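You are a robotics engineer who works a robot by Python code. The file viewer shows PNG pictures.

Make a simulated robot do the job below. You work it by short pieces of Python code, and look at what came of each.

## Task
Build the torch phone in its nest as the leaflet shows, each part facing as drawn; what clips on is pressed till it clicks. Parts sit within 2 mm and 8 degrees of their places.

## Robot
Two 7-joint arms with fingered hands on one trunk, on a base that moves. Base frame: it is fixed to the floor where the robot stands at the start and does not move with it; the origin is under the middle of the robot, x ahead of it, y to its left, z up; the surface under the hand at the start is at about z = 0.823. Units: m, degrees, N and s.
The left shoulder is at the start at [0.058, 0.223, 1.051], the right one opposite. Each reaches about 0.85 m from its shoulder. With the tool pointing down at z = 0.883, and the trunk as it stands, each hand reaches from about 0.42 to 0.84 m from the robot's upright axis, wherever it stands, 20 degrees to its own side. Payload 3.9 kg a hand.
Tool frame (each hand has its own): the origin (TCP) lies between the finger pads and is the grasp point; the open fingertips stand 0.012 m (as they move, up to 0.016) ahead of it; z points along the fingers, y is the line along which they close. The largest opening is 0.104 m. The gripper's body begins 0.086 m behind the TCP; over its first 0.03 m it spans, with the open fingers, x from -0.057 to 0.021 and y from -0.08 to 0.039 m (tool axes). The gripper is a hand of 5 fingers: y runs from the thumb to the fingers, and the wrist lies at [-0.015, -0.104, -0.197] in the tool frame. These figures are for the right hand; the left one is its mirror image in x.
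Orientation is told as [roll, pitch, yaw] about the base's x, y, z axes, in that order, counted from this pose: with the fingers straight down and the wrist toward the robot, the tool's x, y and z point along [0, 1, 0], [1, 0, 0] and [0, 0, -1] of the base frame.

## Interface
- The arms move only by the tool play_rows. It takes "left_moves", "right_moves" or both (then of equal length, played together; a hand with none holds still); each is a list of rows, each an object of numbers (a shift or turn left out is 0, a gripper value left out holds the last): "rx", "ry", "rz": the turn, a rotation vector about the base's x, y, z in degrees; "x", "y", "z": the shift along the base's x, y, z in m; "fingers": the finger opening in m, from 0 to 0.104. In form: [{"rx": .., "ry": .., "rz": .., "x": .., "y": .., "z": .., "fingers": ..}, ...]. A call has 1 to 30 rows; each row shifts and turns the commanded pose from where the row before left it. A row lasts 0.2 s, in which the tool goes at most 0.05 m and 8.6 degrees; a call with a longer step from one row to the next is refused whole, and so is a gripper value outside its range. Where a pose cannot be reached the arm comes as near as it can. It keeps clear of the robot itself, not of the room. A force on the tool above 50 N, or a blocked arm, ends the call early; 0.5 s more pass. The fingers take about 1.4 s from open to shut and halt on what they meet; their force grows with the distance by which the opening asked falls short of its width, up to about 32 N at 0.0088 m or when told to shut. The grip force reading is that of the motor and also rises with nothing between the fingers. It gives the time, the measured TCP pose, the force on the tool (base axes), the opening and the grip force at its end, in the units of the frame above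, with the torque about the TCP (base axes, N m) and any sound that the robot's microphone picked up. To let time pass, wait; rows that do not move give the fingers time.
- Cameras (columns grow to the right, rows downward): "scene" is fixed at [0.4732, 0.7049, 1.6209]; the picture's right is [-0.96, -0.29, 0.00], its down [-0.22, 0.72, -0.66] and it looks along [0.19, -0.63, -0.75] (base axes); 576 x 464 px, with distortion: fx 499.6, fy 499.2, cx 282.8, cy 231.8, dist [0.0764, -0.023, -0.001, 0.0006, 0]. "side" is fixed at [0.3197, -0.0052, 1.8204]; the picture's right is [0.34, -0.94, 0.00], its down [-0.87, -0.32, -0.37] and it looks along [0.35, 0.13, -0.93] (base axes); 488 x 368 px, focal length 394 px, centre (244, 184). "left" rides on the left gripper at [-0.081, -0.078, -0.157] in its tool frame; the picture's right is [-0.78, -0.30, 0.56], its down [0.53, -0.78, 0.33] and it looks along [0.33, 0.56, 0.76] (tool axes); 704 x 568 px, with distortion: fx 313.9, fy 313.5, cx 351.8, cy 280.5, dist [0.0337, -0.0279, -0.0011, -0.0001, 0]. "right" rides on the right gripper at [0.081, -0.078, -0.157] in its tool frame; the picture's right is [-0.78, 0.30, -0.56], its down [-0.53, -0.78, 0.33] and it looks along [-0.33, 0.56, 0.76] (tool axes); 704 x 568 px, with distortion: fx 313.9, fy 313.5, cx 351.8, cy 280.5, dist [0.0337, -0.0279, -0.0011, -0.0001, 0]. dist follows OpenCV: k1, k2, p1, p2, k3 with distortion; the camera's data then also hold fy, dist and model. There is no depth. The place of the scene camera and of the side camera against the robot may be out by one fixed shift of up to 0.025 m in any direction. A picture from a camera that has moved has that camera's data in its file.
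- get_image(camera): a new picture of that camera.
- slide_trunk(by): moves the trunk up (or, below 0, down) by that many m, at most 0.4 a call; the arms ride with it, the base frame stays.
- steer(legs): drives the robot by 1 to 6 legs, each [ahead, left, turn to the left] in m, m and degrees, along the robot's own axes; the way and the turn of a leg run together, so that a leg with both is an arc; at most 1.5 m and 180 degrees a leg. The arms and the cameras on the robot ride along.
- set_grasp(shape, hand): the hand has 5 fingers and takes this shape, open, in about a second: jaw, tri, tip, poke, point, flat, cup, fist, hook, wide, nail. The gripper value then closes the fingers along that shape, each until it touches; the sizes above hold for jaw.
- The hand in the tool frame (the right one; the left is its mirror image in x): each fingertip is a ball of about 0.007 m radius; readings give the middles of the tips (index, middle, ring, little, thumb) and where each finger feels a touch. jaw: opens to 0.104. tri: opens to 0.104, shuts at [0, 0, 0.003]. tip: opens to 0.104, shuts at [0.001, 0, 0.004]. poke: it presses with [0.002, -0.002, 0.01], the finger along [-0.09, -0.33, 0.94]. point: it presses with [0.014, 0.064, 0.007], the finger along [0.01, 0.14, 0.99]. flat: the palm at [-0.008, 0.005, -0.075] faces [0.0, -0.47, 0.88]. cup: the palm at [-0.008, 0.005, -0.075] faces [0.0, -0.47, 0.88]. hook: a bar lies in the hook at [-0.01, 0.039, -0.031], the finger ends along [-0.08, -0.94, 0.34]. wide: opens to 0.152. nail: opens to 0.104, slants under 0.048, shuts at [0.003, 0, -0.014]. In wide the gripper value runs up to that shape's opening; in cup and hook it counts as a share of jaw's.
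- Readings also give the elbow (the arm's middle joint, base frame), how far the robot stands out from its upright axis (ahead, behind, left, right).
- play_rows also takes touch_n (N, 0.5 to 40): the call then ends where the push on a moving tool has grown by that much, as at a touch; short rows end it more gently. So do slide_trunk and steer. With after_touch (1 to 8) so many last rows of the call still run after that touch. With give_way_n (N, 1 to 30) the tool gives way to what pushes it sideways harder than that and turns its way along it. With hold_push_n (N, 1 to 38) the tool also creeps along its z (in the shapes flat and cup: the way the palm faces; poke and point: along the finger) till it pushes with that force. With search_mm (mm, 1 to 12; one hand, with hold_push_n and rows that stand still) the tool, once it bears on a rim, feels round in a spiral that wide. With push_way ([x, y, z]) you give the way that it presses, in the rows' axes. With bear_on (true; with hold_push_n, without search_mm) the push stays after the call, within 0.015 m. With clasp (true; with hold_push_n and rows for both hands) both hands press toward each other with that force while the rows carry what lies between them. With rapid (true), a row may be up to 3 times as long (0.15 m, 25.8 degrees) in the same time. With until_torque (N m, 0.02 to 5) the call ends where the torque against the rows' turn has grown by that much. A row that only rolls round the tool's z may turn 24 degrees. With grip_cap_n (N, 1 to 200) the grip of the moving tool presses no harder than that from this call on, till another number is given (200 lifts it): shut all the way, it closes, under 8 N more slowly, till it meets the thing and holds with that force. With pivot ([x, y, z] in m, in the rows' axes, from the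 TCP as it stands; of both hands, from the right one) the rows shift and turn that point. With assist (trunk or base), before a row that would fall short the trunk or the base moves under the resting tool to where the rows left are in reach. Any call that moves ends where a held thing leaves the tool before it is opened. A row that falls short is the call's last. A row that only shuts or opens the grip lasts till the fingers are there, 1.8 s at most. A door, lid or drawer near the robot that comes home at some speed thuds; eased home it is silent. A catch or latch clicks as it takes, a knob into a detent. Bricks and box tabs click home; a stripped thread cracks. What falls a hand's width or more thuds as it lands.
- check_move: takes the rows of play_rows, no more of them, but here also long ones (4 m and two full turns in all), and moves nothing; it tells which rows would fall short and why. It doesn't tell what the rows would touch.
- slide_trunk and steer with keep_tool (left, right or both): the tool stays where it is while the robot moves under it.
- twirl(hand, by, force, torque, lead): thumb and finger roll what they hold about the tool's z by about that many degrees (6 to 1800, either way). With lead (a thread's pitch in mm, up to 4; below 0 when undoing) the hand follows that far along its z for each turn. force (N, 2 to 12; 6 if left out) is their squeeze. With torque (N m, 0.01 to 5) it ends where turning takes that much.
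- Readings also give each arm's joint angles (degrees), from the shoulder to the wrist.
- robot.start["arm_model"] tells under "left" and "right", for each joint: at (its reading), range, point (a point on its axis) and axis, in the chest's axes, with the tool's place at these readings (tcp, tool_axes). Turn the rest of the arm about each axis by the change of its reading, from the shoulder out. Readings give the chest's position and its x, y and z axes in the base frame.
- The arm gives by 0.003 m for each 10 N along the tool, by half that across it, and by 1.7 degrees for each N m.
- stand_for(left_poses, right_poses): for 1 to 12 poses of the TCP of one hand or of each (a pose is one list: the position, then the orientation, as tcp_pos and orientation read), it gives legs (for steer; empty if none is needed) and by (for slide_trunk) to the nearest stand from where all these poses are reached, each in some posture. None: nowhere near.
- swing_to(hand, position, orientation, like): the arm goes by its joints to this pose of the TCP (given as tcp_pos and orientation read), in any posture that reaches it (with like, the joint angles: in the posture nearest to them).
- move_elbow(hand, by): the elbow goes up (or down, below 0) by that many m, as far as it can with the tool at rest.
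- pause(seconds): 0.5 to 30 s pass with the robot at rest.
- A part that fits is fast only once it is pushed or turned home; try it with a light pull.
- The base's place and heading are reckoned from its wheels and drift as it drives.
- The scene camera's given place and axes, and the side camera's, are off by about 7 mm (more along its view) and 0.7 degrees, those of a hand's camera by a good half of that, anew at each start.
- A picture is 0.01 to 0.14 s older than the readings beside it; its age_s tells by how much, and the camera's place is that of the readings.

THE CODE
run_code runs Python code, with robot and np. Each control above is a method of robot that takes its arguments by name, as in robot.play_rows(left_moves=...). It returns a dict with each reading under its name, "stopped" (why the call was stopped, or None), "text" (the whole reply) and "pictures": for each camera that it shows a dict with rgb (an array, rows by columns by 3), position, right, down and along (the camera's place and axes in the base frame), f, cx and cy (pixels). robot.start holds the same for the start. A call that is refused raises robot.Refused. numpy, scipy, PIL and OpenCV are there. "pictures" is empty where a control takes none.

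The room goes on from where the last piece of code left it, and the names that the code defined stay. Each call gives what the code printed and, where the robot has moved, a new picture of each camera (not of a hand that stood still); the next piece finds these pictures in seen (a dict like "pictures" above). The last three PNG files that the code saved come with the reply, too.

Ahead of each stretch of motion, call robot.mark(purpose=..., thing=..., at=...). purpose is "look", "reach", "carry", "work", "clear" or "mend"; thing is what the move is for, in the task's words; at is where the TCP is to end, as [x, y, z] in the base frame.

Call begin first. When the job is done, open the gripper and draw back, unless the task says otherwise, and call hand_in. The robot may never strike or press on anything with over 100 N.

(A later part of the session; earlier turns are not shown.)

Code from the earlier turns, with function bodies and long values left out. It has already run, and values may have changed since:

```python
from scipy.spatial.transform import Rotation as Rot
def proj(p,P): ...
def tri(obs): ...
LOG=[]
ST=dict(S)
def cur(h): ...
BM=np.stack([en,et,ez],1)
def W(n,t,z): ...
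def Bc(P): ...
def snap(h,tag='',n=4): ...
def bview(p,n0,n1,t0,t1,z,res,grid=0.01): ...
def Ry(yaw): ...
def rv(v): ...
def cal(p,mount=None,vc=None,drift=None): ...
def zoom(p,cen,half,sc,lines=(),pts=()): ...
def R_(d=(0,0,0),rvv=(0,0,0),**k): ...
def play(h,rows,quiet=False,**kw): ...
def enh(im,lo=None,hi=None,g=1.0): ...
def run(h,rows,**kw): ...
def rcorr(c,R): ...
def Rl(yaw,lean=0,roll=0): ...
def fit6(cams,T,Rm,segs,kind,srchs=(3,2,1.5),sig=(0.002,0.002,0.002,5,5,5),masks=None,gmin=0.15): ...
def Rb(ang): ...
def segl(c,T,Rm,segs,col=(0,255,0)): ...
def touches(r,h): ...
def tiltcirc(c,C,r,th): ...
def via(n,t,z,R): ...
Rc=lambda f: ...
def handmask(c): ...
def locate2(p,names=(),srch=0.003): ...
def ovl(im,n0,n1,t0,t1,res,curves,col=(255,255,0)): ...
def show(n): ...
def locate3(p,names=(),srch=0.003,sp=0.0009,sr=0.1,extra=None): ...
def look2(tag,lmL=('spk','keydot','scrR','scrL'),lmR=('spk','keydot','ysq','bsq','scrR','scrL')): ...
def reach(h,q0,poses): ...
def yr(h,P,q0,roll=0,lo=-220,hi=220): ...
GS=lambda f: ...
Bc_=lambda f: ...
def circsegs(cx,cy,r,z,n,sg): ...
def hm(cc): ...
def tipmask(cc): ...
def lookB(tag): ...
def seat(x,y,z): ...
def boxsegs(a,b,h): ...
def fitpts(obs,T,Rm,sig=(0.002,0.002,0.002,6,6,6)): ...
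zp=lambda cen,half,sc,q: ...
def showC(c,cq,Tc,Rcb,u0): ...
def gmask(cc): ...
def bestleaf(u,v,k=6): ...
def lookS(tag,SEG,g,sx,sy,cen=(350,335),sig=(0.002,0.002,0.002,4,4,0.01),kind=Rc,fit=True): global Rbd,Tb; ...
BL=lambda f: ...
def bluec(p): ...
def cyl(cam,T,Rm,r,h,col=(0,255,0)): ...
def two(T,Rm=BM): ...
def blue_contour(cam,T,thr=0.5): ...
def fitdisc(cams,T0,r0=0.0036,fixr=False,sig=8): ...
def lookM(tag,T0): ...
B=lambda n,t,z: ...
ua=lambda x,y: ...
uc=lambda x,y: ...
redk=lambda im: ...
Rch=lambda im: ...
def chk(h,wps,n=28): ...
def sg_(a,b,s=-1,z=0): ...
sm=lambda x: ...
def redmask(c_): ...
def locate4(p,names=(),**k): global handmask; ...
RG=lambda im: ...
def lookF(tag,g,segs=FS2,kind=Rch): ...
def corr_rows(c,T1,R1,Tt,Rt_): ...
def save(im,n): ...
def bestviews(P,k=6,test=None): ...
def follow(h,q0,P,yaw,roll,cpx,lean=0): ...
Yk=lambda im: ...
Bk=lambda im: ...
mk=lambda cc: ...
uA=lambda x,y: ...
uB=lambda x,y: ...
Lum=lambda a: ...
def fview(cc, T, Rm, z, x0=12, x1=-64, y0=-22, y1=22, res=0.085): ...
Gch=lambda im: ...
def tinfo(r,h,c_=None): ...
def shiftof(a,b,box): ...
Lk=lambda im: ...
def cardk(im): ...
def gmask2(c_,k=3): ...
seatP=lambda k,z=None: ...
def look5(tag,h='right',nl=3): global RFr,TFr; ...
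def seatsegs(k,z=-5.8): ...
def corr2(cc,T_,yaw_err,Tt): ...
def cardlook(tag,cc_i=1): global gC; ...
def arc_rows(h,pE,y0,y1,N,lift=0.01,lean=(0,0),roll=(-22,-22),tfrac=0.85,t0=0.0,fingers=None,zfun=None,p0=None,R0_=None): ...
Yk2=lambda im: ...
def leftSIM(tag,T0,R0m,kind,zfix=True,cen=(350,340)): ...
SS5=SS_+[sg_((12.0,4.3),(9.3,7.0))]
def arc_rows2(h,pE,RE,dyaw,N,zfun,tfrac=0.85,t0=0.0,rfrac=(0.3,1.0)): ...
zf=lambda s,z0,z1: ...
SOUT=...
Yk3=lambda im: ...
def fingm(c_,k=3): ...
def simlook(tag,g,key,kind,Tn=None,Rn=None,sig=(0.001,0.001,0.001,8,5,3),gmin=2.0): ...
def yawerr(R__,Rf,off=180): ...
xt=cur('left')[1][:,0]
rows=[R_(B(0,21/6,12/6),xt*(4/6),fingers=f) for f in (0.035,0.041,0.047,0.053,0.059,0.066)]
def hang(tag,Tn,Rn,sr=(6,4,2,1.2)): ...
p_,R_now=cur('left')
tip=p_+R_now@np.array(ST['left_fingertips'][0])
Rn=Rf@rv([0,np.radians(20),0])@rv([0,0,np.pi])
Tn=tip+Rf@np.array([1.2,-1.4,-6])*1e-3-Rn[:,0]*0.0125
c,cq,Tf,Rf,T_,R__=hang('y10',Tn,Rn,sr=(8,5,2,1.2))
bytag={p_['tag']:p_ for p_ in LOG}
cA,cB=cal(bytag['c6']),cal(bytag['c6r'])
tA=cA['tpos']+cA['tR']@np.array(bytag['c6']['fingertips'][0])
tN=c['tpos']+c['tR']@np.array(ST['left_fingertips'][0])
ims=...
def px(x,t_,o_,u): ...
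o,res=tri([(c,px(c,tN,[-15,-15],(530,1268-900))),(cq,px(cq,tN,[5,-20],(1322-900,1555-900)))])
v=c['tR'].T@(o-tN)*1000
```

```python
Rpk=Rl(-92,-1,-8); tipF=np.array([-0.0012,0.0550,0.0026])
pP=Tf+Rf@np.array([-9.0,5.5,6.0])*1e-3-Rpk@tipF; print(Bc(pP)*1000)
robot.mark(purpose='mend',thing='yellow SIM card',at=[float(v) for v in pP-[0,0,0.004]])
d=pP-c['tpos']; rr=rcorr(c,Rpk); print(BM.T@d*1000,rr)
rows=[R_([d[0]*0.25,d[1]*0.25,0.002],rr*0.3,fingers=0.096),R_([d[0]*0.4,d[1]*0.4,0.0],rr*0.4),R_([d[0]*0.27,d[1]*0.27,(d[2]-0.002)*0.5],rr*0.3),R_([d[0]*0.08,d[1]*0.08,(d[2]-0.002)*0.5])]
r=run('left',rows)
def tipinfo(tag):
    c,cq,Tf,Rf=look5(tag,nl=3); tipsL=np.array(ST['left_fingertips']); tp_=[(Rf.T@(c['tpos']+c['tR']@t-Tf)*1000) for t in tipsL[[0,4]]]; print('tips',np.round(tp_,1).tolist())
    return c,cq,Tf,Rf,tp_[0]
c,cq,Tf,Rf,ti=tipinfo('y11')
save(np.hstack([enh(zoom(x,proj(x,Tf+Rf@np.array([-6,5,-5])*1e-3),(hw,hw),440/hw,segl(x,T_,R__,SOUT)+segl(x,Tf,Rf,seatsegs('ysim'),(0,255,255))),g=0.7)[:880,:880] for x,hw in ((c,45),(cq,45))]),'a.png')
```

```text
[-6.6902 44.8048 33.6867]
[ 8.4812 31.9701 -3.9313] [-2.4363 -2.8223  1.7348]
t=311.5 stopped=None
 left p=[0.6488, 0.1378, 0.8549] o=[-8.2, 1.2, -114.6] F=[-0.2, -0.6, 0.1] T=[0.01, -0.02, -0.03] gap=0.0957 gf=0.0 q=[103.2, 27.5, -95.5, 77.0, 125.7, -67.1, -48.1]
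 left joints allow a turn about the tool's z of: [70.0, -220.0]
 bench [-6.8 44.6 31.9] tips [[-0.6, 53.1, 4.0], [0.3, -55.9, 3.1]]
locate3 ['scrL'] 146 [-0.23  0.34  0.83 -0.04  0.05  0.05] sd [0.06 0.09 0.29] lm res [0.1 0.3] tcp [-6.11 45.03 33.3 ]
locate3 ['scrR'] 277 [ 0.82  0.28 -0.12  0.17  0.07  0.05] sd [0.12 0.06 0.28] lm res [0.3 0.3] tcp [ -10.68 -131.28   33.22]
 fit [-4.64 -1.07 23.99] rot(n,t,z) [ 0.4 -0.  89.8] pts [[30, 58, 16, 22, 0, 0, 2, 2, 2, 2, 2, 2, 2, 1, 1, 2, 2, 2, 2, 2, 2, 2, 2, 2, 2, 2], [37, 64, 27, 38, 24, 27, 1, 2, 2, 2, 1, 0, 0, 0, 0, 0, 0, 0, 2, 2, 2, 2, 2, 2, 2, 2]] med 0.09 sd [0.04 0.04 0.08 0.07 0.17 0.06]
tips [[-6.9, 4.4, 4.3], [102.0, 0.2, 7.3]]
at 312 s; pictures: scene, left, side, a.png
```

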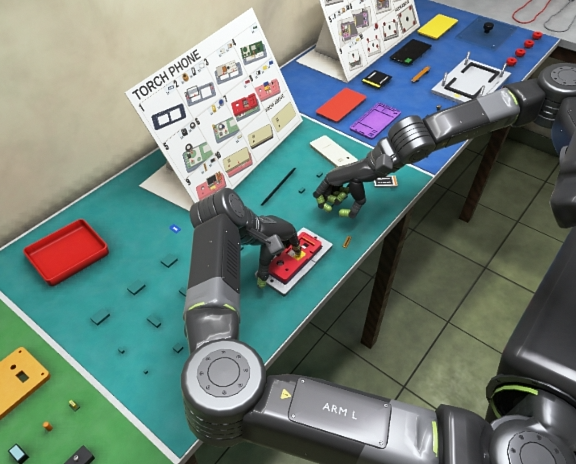

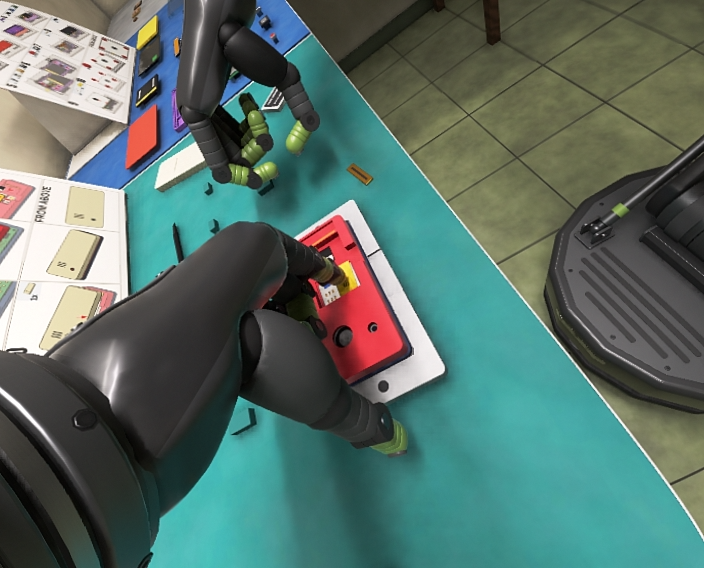

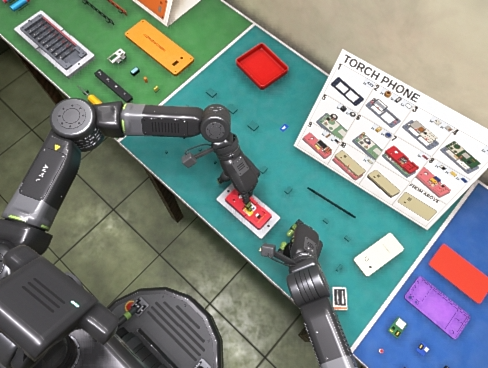

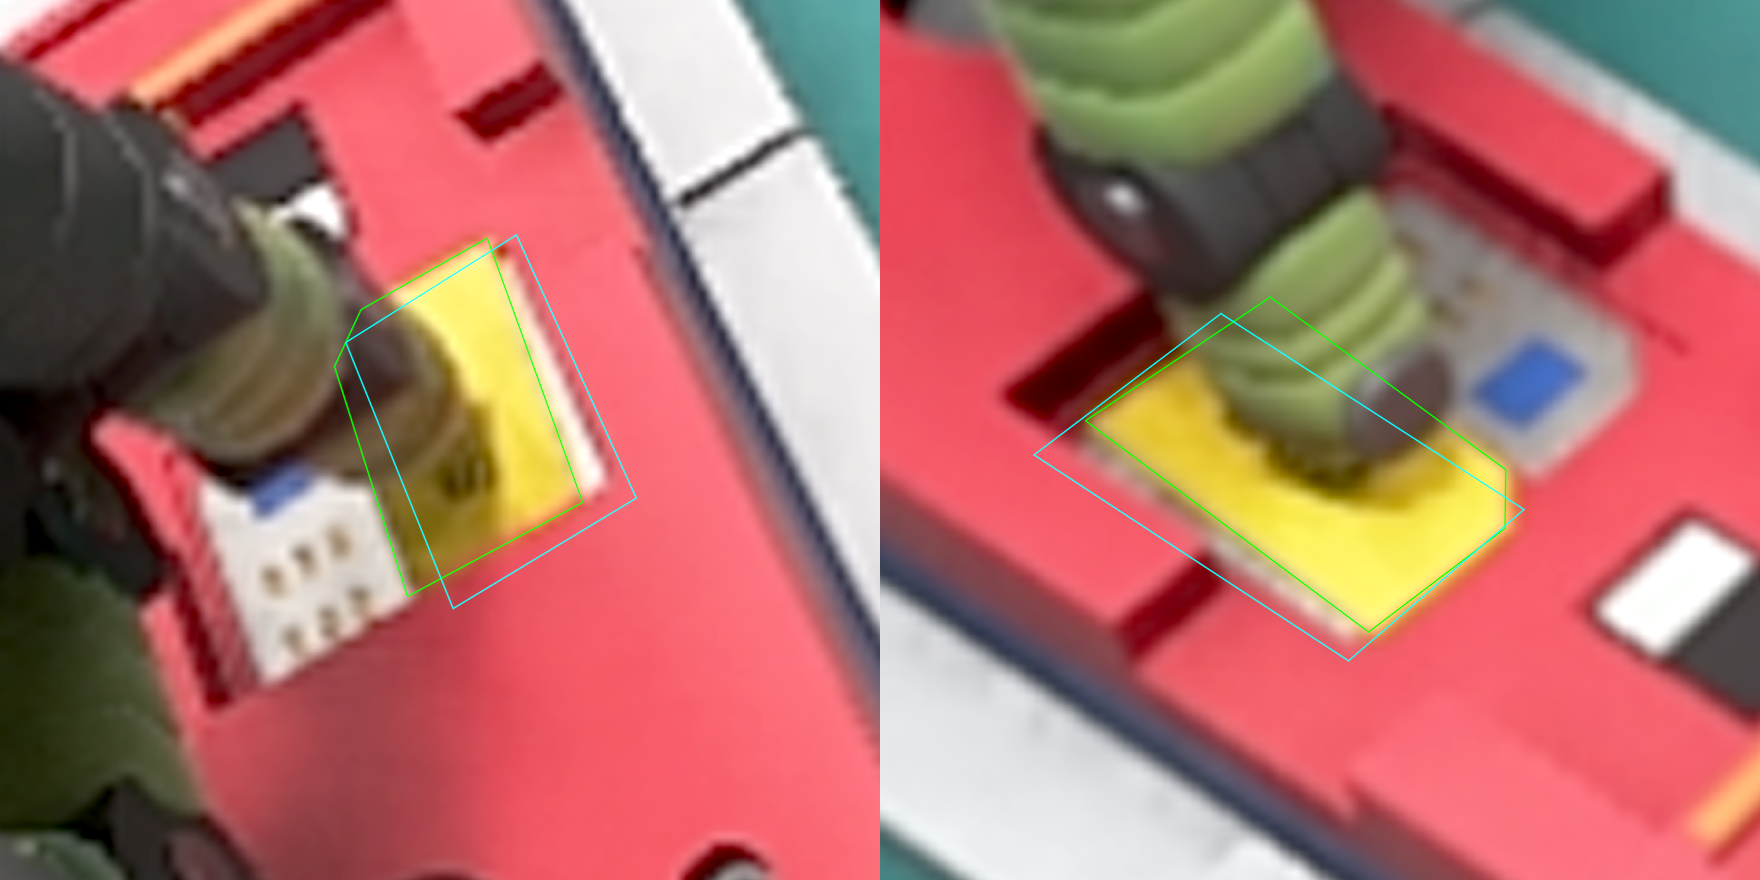

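```python
r=play('left',[R_(B(-0.6,0,-0.6))]+[R_([0,0,-0.0006])]*8,touch_n=1.8); tinfo(r,'left')
pv=(cur('left')[1]@np.array(ST['left_fingertips'][0])).tolist()
r=play('left',[R_(B(-0.7,0.4,0),[0,0,0.6])]*4+[R_()],hold_push_n=1.8,push_way=[0,0,-1],pivot=pv); tinfo(r,'left'); print(r.get('heard'))
def simon(tag,Tn,Rn,key,kind=Yk3,gmin=2.0):
    c,cq,Tf,Rf,ti=tipinfo(tag)
    T_,R__=fit6([c,cq],Tn,Rn,SS5,kind,srchs=(4,2,1.2),sig=(0.002,0.002,0.0006,3,3,5),masks=[fingm(c),fingm(cq)],gmin=gmin)
    print('sim',(Rf.T@(T_-Tf)*1000).round(2),round(yawerr(R__,Rf),1))
    save(np.hstack([enh(zoom(x,proj(x,Tn),(hw,hw),440/hw,segl(x,T_,R__,SOUT)+segl(x,Tf,Rf,seatsegs(key),(0,255,255))),g=0.7)[:880,:880] for x,hw in ((c,35),(cq,35))]),'a.png')
    return c,cq,Tf,Rf,T_,R__
c,cq,Tf,Rf,T_,R__=simon('y12',Tf+Rf@np.array([-6.5,8.0,-5.2])*1e-3,Rf@rv([0,0,np.pi-0.02]),'ysim')
```

```text
t=313.9 stopped=stopped in row 9 (left hand): the force on the tool changed by as much as was asked; the commanded pose now lies on the row's line, as far along as the tool got
 left p=[0.6487, 0.138, 0.8529] o=[-8.0, 0.8, -114.5] F=[0.0, 0.7, -0.2] T=[-0.01, 0.0, 0.04] gap=0.0929 gf=0.2 q=[102.6, 27.6, -95.3, 77.2, 125.4, -66.6, -48.3]
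 left_touch: [[0.0007, 0.057, 0.0088], -, -, -, -] | left joints allow a turn about the tool's z of: [70.0, -220.0] | stopped in row 9 (left hand): the force on the tool changed by as much as was asked; the commanded pose now lies on the row's line, as far along as the tool got
 bench [-7.  44.7 29.9] tips [[0.5, 56.8, 3.1], [0.3, -55.9, 3.1]]
 finger 0 tool [ 0.7 57.   8.8] rel tip [0.2 0.2 5.7] bench [ -9.5 -12.1  20.3]
 tips bench [[-8.9, -12.0, 26.0], [-5.1, 100.7, 27.6]]
t=315.1 stopped=None
 left p=[0.6461, 0.1419, 0.8514] o=[-8.0, 0.7, -112.1] F=[0.4, -0.6, 1.7] T=[-0.14, 0.07, 0.05] gap=0.0963 gf=0.0 q=[102.8, 29.3, -95.7, 80.1, 124.4, -64.3, -45.2]
 left_touch: [[0.0004, 0.0561, 0.0094], -, -, -, -] | left joints allow a turn about the tool's z of: [70.0, -220.0]
 bench [-10.8  47.4  28.4] tips [[-0.4, 54.7, 3.8], [0.3, -55.9, 3.1]]
 finger 0 tool [ 0.4 56.1  9.4] rel tip [0.8 1.4 5.6] bench [-11.4  -8.6  18.4]
 tips bench [[-11.4, -7.3, 24.0], [-11.4, 103.3, 26.0]]
None
locate3 [] 136 [-0.36 -0.2  -0.11 -0.    0.    0.04] sd [0.06 0.1  0.35] lm res [] tcp [-11.14  46.33  28.97]
locate3 ['scrR'] 279 [ 0.76  0.22 -0.11  0.18  0.08  0.05] sd [0.11 0.06 0.29] lm res [0.3 0.4] tcp [ -10.68 -131.4    33.01]
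 fit [-4.62 -1.16 24.04] rot(n,t,z) [ 0.5 -0.  89.7] pts [[24, 58, 16, 25, 0, 0, 1, 2, 2, 2, 2, 1, 0, 0, 0, 0, 0, 0, 2, 2, 2, 2, 2, 2, 2, 2], [31, 64, 27, 38, 24, 33, 0, 1, 2, 1, 0, 0, 0, 0, 0, 0, 0, 0, 2, 2, 2, 2, 2, 2, 2, 2]] med 0.07 sd [0.04 0.05 0.08 0.07 0.18 0.05]
tips [[-7.2, 7.0, 0.5], [103.4, 7.7, 2.4]]
 fit [-13.09  -9.99  19.41] rot(n,t,z) [  1.2   0.5 -92.8] pts [[5, 2, 4, 16, 0], [9, 4, 5, 21, 3]] med 0.08 sd [0.11 0.13 0.22 0.87 1.98 0.67]
sim [-8.87  8.38 -4.71] -2.5
at 315 s; pictures: scene, left, side, a.png
```

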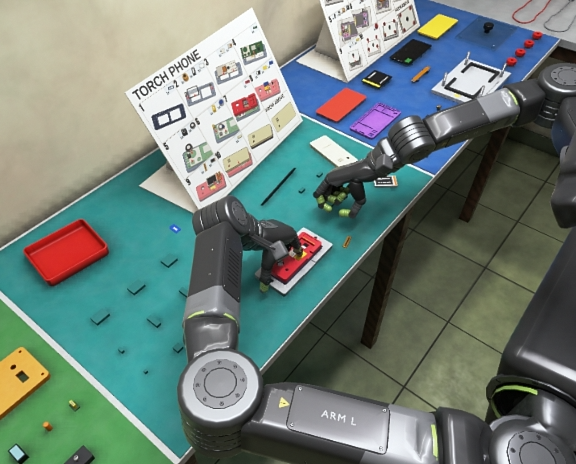

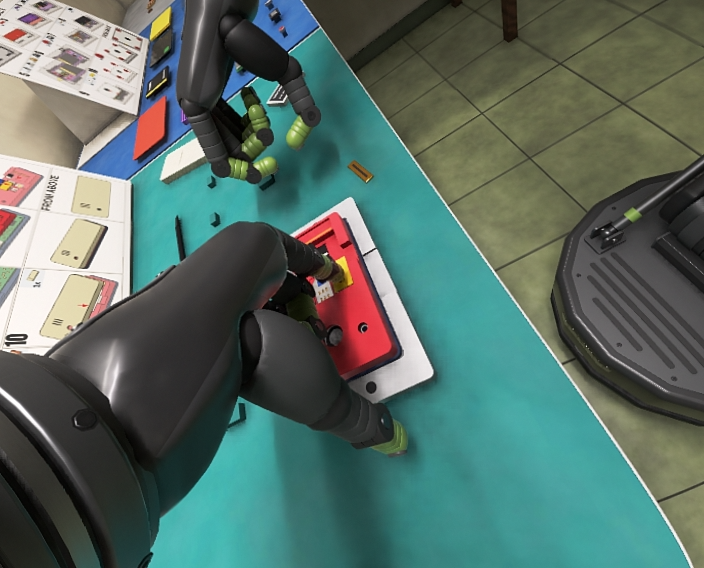

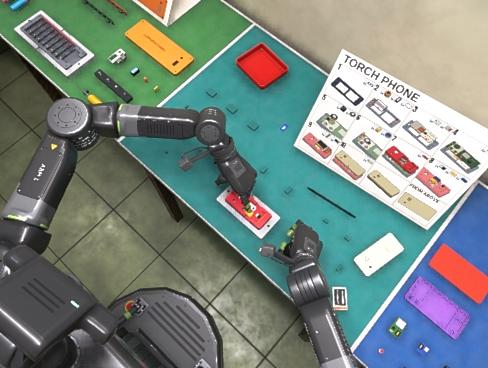

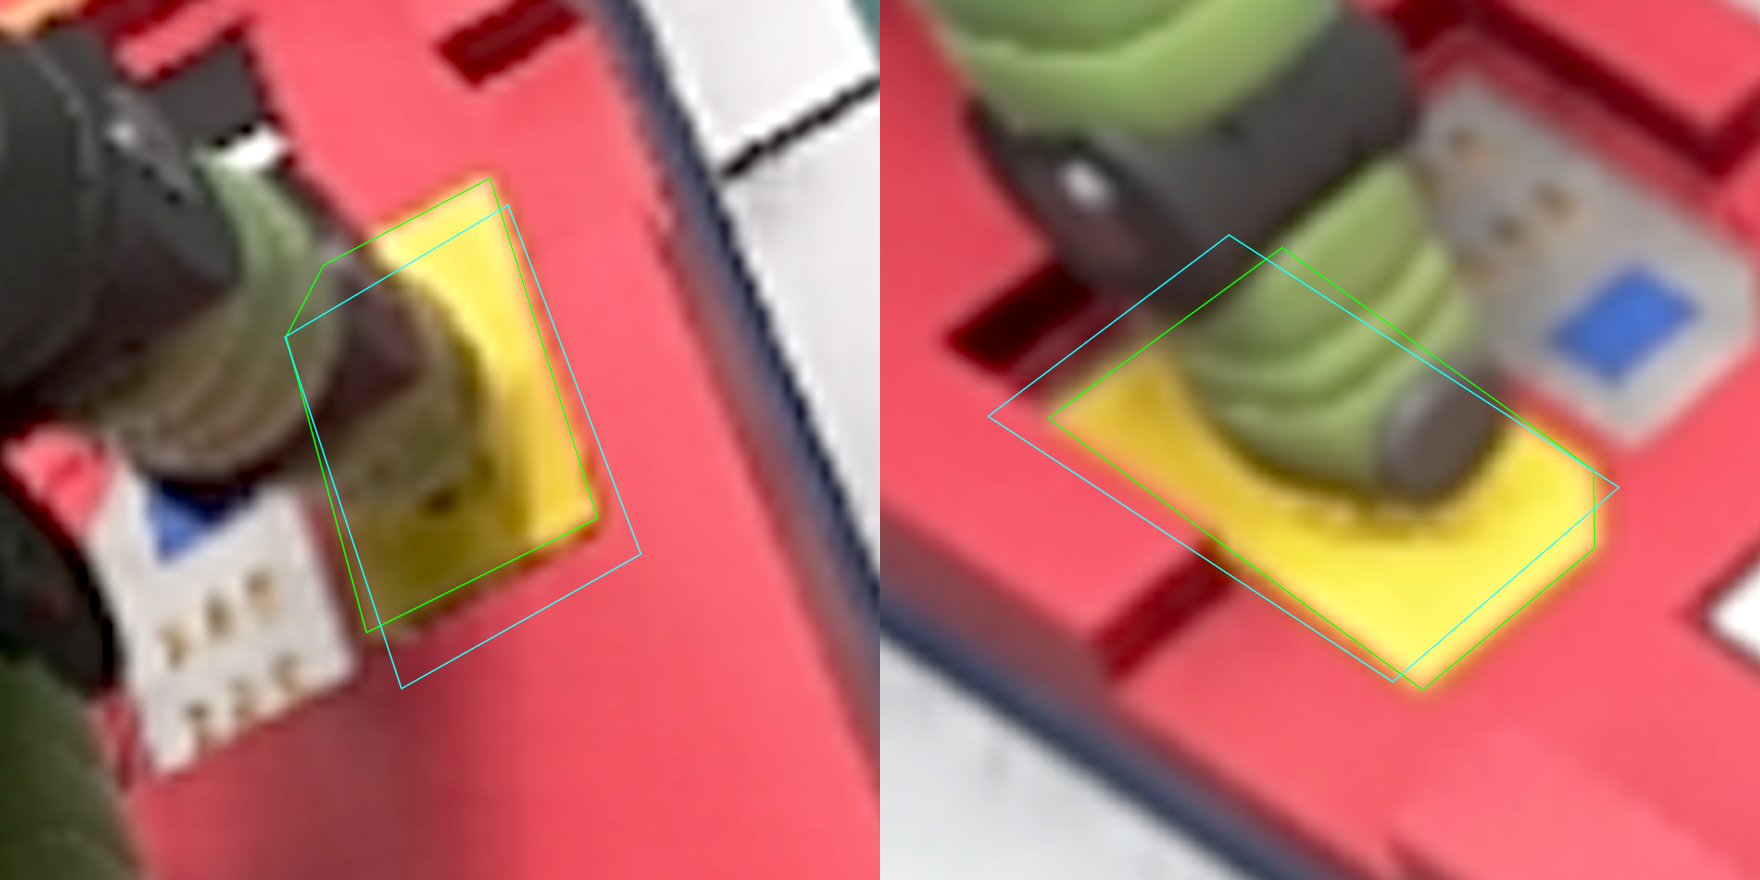

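```python
pv=(cur('left')[1]@np.array(ST['left_fingertips'][0])).tolist()
r=play('left',[R_(B(-0.22,0.85,0),[0,0,0.7])]*4+[R_()],hold_push_n=1.6,push_way=[0,0,-1],pivot=pv); tinfo(r,'left'); print(r.get('heard'))
c,cq,Tf,Rf,T_,R__=simon('y13',Tf+Rf@np.array([-6.8,8.7,-5.2])*1e-3,Rf@rv([0,0,np.pi-0.02]),'ysim')
```

```text
t=316.7 stopped=None
 left p=[0.642, 0.1466, 0.853] o=[-8.3, 0.8, -109.0] F=[0.6, 0.5, -0.1] T=[-0.11, 0.02, -0.02] gap=0.0942 gf=0.0 q=[103.2, 31.2, -96.2, 83.1, 123.1, -62.0, -41.3]
 left_touch: [[0.0003, 0.0533, 0.0093], -, -, -, -] | left joints allow a turn about the tool's z of: [80.0, -220.0]
 bench [-16.4  50.1  30. ] tips [[-1.1, 53.5, 3.5], [0.3, -55.9, 3.1]]
 finger 0 tool [ 0.3 53.3  9.3] rel tip [ 1.4 -0.2  5.8] bench [-14.2  -3.   20. ]
 tips bench [[-14.8, -3.3, 25.9], [-20.0, 106.0, 27.7]]
None
locate3 [] 142 [ 0.83 -0.6  -0.36  0.01 -0.01  0.04] sd [0.06 0.11 0.33] lm res [] tcp [-15.2   50.6   29.29]
locate3 ['scrR'] 281 [ 0.72  0.19 -0.11  0.16  0.06  0.04] sd [0.11 0.06 0.28] lm res [0.2 0.3] tcp [ -10.66 -131.17   33.02]
 fit [-4.7  -0.72 24.03] rot(n,t,z) [ 0.6  0.1 89.6] pts [[17, 57, 17, 30, 0, 0, 1, 1, 2, 2, 2, 2, 1, 0, 0, 0, 0, 1, 2, 2, 2, 2, 2, 2, 2, 2], [26, 64, 27, 38, 24, 39, 0, 0, 0, 0, 0, 0, 0, 0, 0, 0, 0, 0, 2, 2, 2, 2, 2, 2, 2, 2]] med 0.05 sd [0.04 0.05 0.07 0.07 0.17 0.05]
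tips [[-2.2, 8.8, 1.1], [107.0, 14.8, 2.9]]
 fit [-13.17  -6.53  18.48] rot(n,t,z) [ -2.1   0.3 -93.4] pts [[5, 2, 0, 14, 0], [9, 8, 2, 17, 3]] med 0.13 sd [0.15 0.16 0.33 1.49 1.82 0.95]
sim [-5.86  8.38 -5.63] -3.1
at 317 s; pictures: scene, left, side, a.png
```

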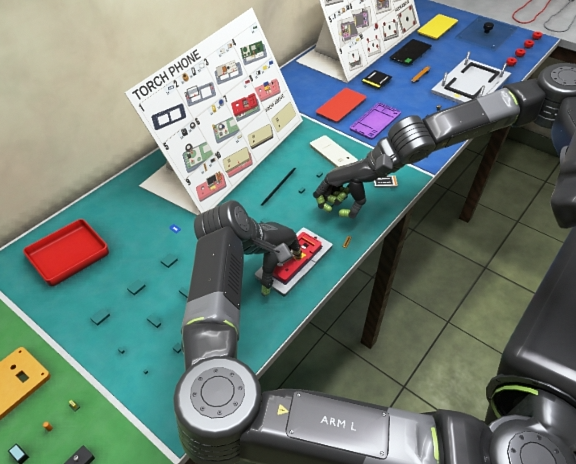

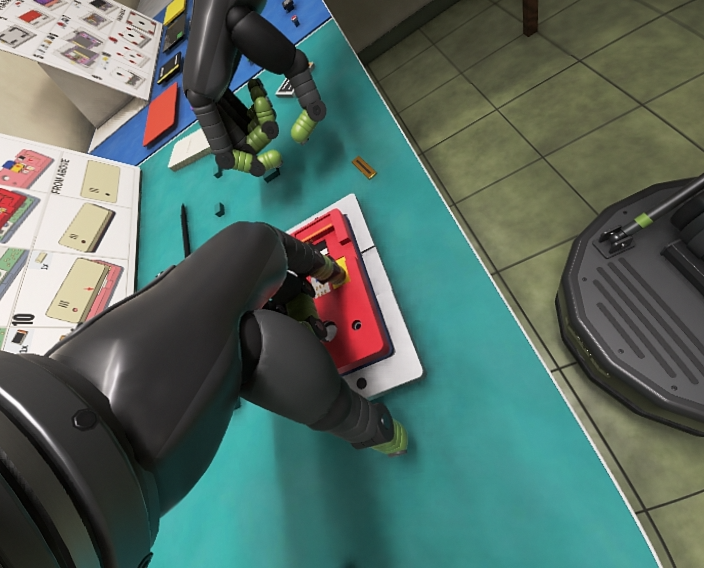

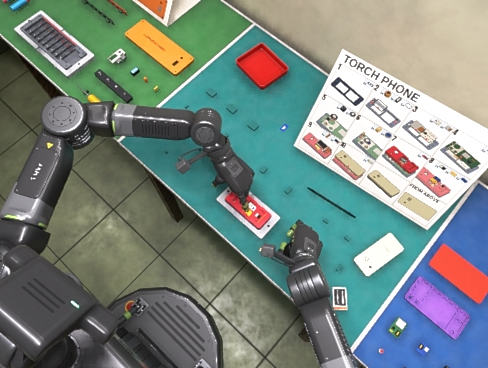

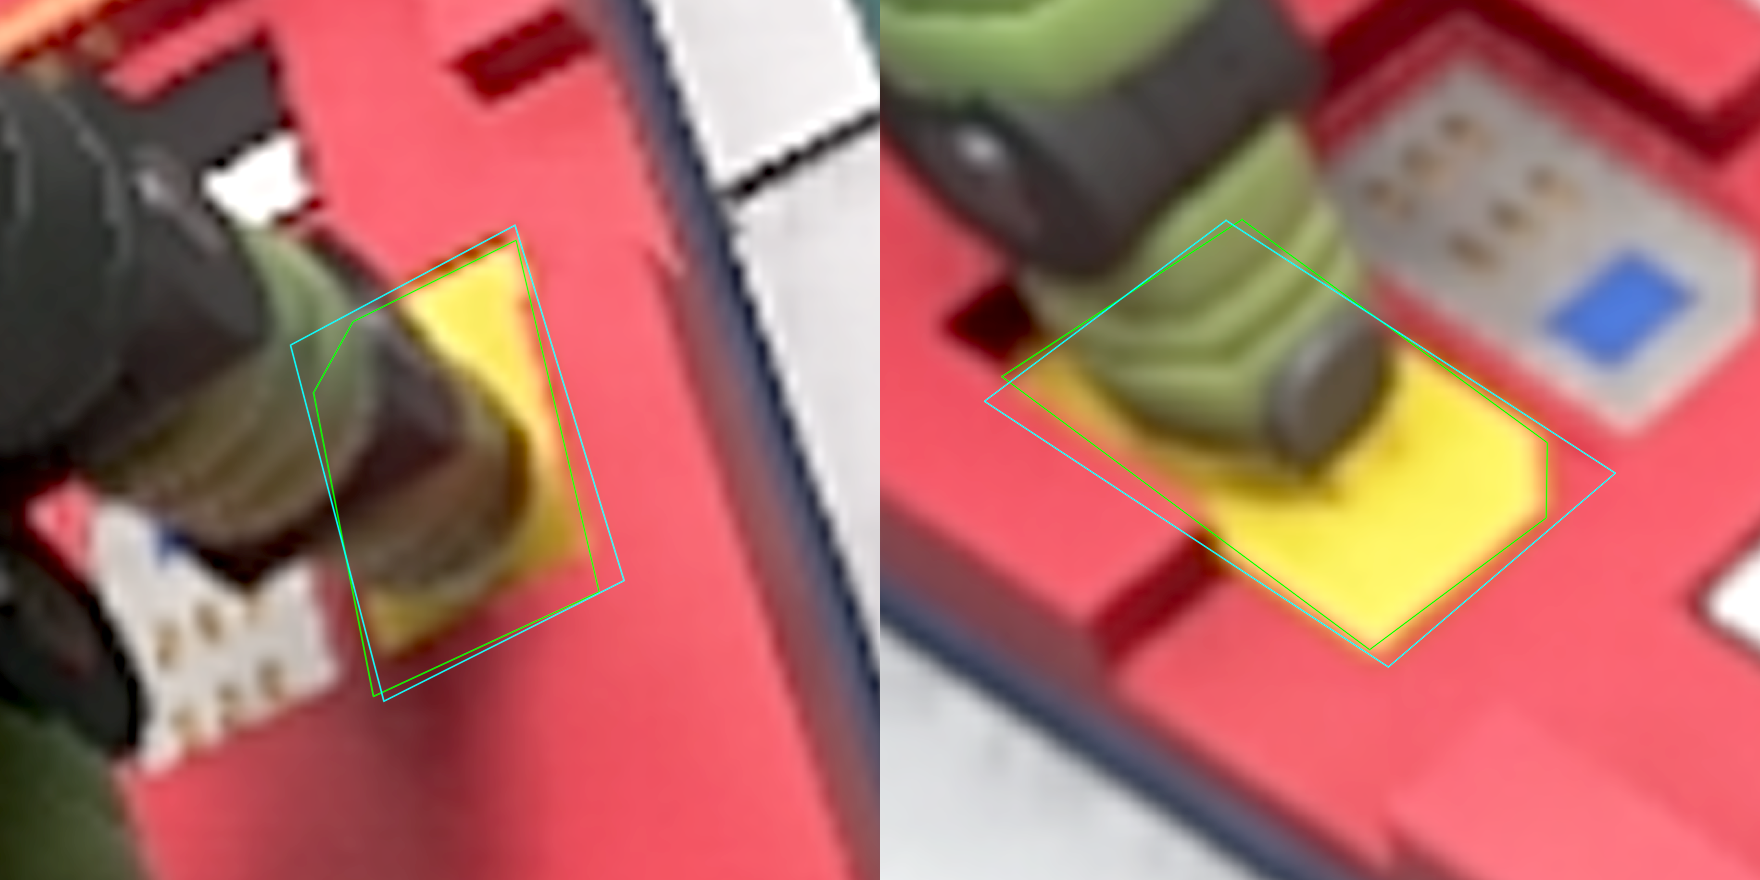

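```python
robot.mark(purpose='work',thing='yellow SIM card',at=[float(v) for v in cur('left')[0]-[0,0,0.001]])
r=play('left',[R_(B(0,-0.25,-0.6))]*5,touch_n=4); print(r.get('heard')); tinfo(r,'left')
robot.mark(purpose='clear',thing='yellow SIM card',at=[float(v) for v in cur('left')[0]+B(6,6,24)])
r=play('left',[R_(B(0,0,4)),R_(B(2,2,10)),R_(B(6,6,10))])
c,cq,Tf,Rf,T_,R__=simon('y14',Tf+Rf@np.array([-6.2,8.7,-5.6])*1e-3,Rf@rv([0,0,np.pi]),'ysim')
save(np.hstack([fview(c,Tf,Rf,-5.6),fview(cq,Tf,Rf,-5.6)]),'b.png')
```

```text
t=317.9 stopped=None
 left p=[0.6423, 0.1448, 0.8494] o=[-8.1, 0.5, -109.0] F=[1.5, 1.5, 3.7] T=[-0.19, 0.05, 0.03] gap=0.0954 gf=0.0 q=[102.9, 31.2, -96.1, 83.2, 123.0, -61.7, -41.4]
 left_touch: [[0.0003, 0.0543, 0.0096], -, -, -, -] | left joints allow a turn about the tool's z of: [80.0, -220.0]
 bench [-15.5  48.6  26.4] tips [[0.3, 53.7, 3.3], [0.3, -55.9, 3.1]]
None
 finger 0 tool [ 0.3 54.3  9.6] rel tip [0.  0.6 6.3] bench [-13.2  -5.6  16.4]
 tips bench [[-12.4, -5.0, 22.6], [-19.0, 104.4, 23.8]]
t=319.0 stopped=None
 left p=[0.6525, 0.1483, 0.8711] o=[-8.2, 0.9, -109.1] F=[0.0, 1.1, -0.4] T=[-0.02, -0.03, 0.01] gap=0.0954 gf=0.1 q=[104.5, 30.9, -94.5, 80.8, 124.0, -65.3, -41.9]
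 left joints allow a turn about the tool's z of: [70.0, -210.0]
 bench [-7.4 55.7 48.1] tips [[-0.1, 50.6, 4.3], [0.3, -55.9, 3.1]]
locate3 ['scrL'] 161 [ 0.14 -0.37  0.07  0.   -0.03  0.  ] sd [0.08 0.09 0.29] lm res [0.2 0.2] tcp [-6.97 56.04 49.57]
locate3 ['scrR'] 281 [ 0.81  0.23 -0.01  0.16  0.03  0.05] sd [0.11 0.06 0.28] lm res [0.3 0.3] tcp [ -10.59 -131.21   33.17]
 fit [-4.7  -1.44 24.06] rot(n,t,z) [ 0.5  0.  89.8] pts [[34, 53, 16, 29, 0, 43, 2, 2, 2, 2, 2, 2, 2, 2, 2, 2, 2, 2, 2, 2, 2, 2, 2, 2, 2, 2], [34, 64, 27, 38, 24, 34, 1, 2, 2, 2, 1, 0, 0, 0, 0, 0, 0, 0, 2, 2, 2, 2, 2, 2, 2, 2]] med 0.08 sd [0.04 0.04 0.08 0.07 0.15 0.06]
tips [[7.0, 0.2, 20.5], [113.3, 6.4, 23.2]]
 fit [-13.54  -8.15  19.1 ] rot(n,t,z) [ -3.1   2.1 -91.3] pts [[7, 12, 10, 15, 3], [9, 17, 12, 21, 3]] med 0.18 sd [0.12 0.15 0.25 0.92 1.49 0.77]
sim [-6.74  8.78 -5.03] -1.1
at 319 s; pictures: scene, left, side, a.png, b.png
```

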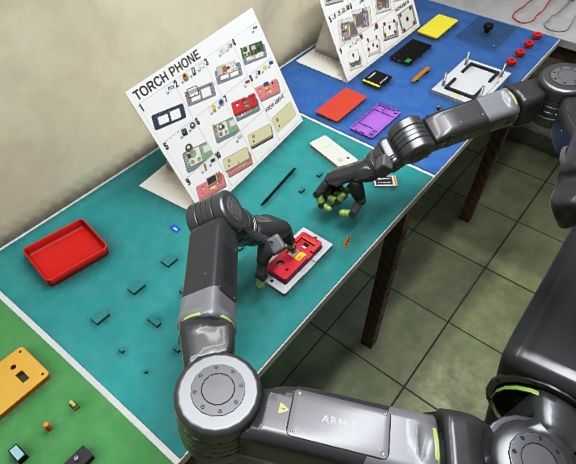

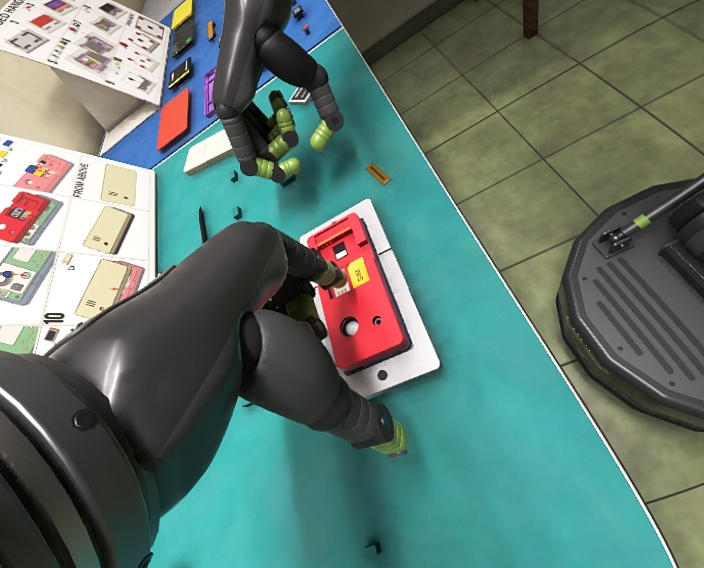

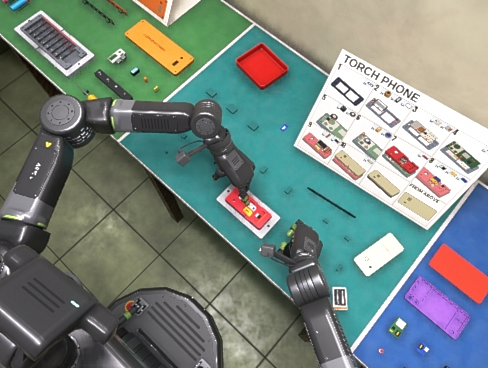

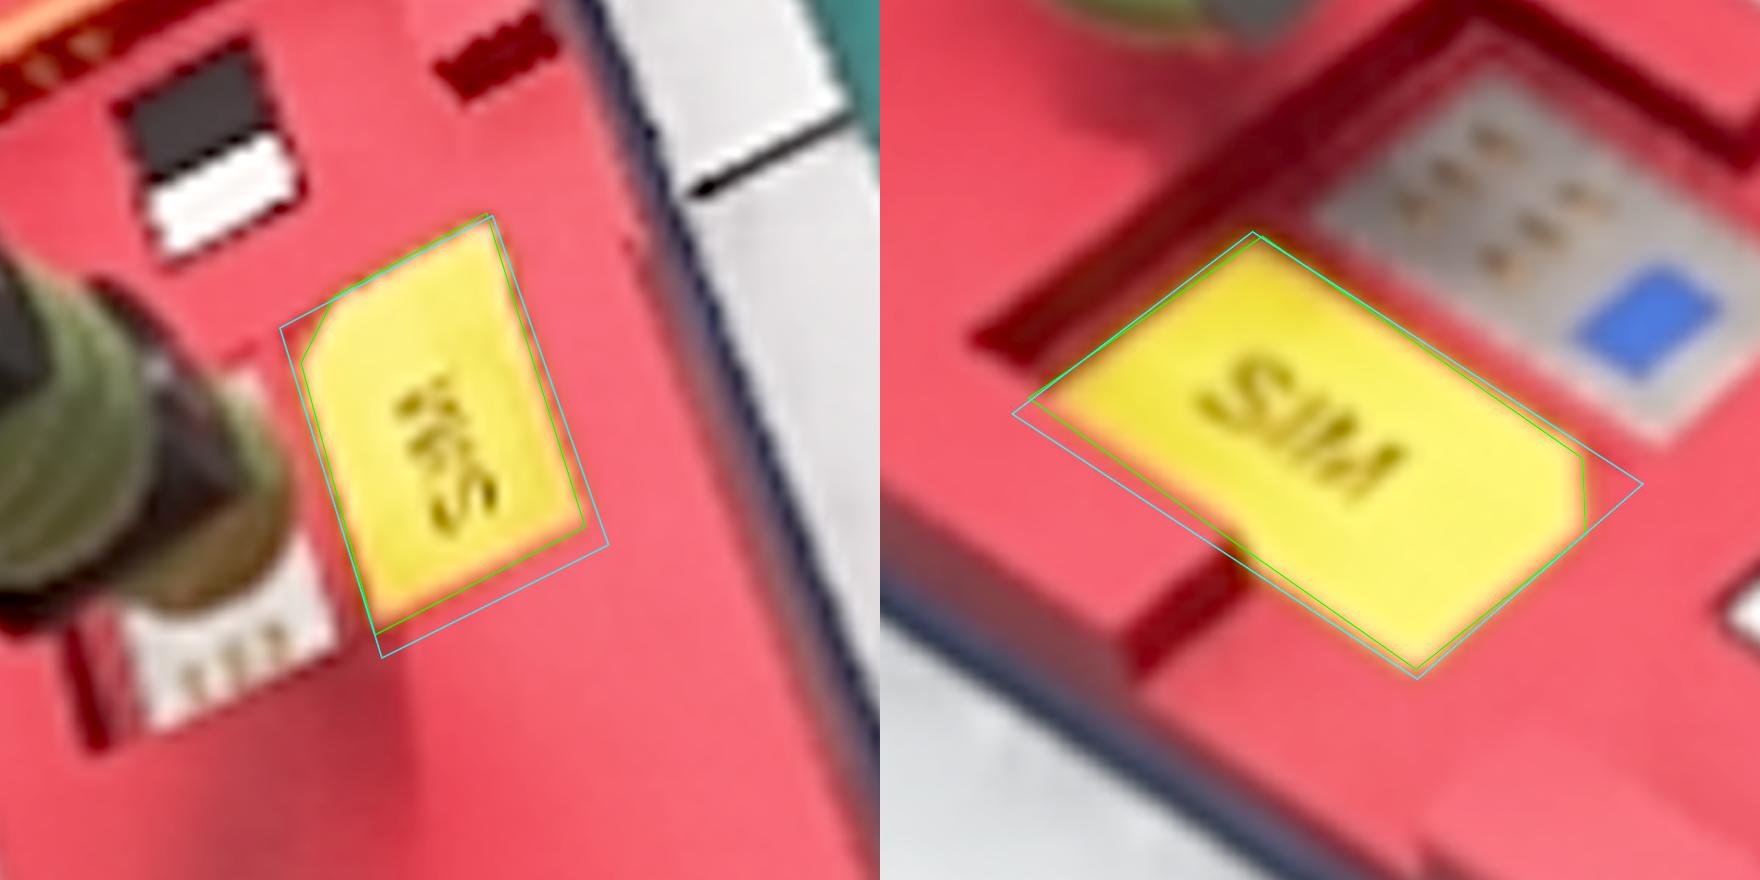

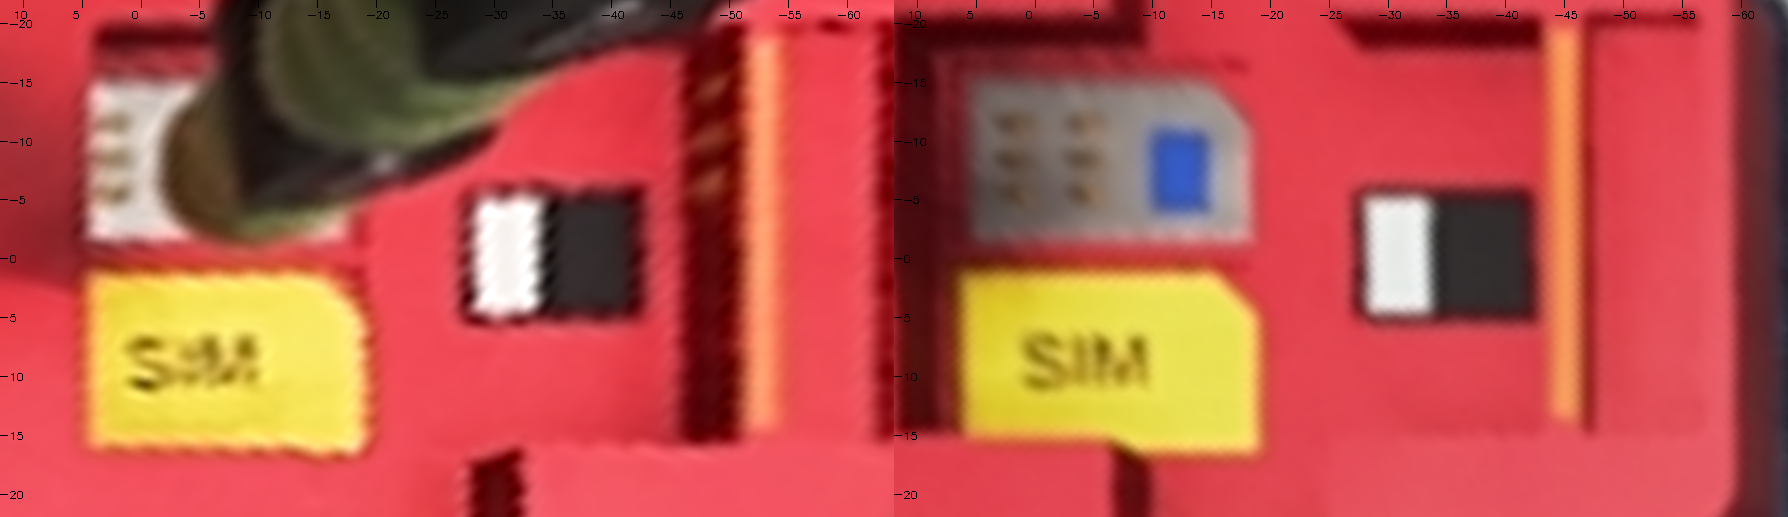

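```python
PBL=W(0.2528,0.0894,0.0002); AB=-1.8
GB_=np.array([0.0012,-0.0003,-0.0072])
for ro in (-22,-16):
    RgB=Rl(AB,0.5,ro); pGB=PBL-RgB@GB_; print(ro,Bc(pGB)*1000)
    p0,R0_=cur('left')
    chk('left',[(p0+(pGB-p0)*[0.5,0.5,0.2],Rl(-40,0,-15)),(pGB+[0,0,0.02],RgB),(pGB,RgB),(pGB+B(3,0,-3),RgB)])
save(bview(cal(LOG[81]),0.17,0.35,0.0,0.2,0.0,0.00025,grid=0.02),'a.png')
```

```text
-22 [253.0345  85.581   -6.0233]
every row is in reach
left fingertips at the last pose, as now bent (base frame): [[0.953, 0.054, 0.811], [0.914, 0.102, 0.855], [0.919, 0.12, 0.857], [0.923, 0.132, 0.859], [0.856, 0.099, 0.812]]
-16 [253.0588  86.2522  -6.3875]
every row is in reach
left fingertips at the last pose, as now bent (base frame): [[0.953, 0.055, 0.81], [0.913, 0.099, 0.857], [0.917, 0.116, 0.861], [0.921, 0.128, 0.864], [0.856, 0.1, 0.811]]
at 319 s; pictures: scene, side, a.png
```

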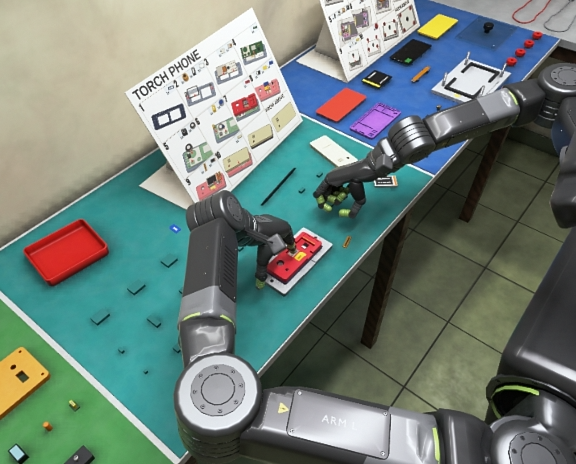

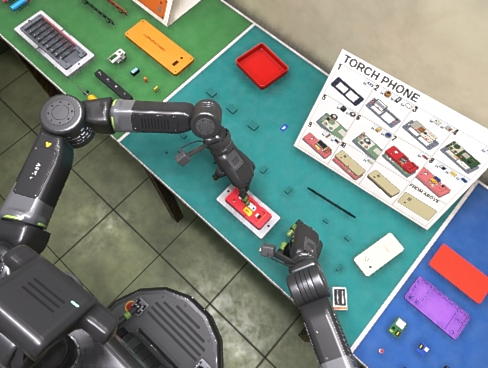

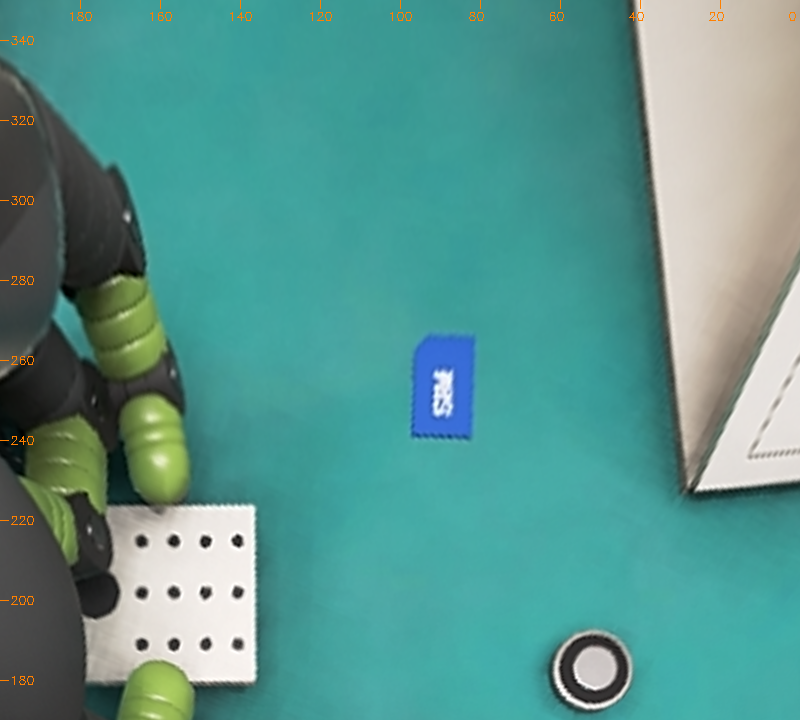

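```python
RgB=Rl(AB,0.5,-22); pGB=PBL-RgB@GB_
robot.mark(purpose='reach',thing='blue SIM card',at=[float(v) for v in pGB])
zf=lambda s,z0,z1: z0+(z1+0.016-z0)*sm((s-0.15)/0.55)-0.016*sm((s-0.7)/0.3)
rows=arc_rows2('left',pGB+[0,0,0.007],RgB,85,15,zf,tfrac=0.92,rfrac=(0.1,0.8)); rows[0]['fingers']=0.026
r=run('left',rows); print([l for l in r['text'].split('\n') if 'chest pos' in l])
Bk2=lambda im: 1.5*(im[...,2]-im[...,1])
def leftSIM(tag,T0,R0m,kind,cen=(350,340),gmin=2.0):
    p=snap('left',tag,n=4); c=cal(p)
    print('tcp reading',(Bc(cur('left')[0])*1000).round(2),'pic',(Bc(c['tpos'])*1000).round(2))
    T1,R1=fit6([c],T0,R0m,SS5,kind,srchs=(5,2,1.2),sig=(0.003,0.003,0.00002,0.05,0.05,3),masks=[fingm(c)&(c['rgb'][...,0]>70)],gmin=gmin)
    tipsL=np.array(ST['left_fingertips']); print([(R1.T@(c['tpos']+c['tR']@t-T1)*1000).round(1) for t in tipsL[[0,4]]])
    save(enh(zoom(c,cen,(45,50),10,segl(c,T1,R1,SS5)),g=0.8),'a.png'); return c,T1,R1
c,T1,R1=leftSIM('b1',PBL+[0,0,0.0008],Rb(AB),Bk2)
```

```text
max step 6.6 0.032
left hand would fall short: row 10, 11 (row 10: the arm is stretched; short by 0.004 m and 1.0 degrees; another posture of the arm reaches the last pose; with assist the robot looks for a place from which the rows are in reach)
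left fingertips at the last pose, as now bent (base frame): [[0.95, 0.055, 0.821], [0.911, 0.103, 0.865], [0.916, 0.121, 0.868], [0.92, 0.133, 0.869], [0.853, 0.1, 0.822]]
Traceback (most recent call last):
  File "code250", line 5, in <module>
    r=run('left',rows); print([l for l in r['text'].split('\n') if 'chest pos' in l])
                                          ~^^^^^^^^
TypeError: 'NoneType' object is not subscriptable
at 319 s; pictures: scene, side
```

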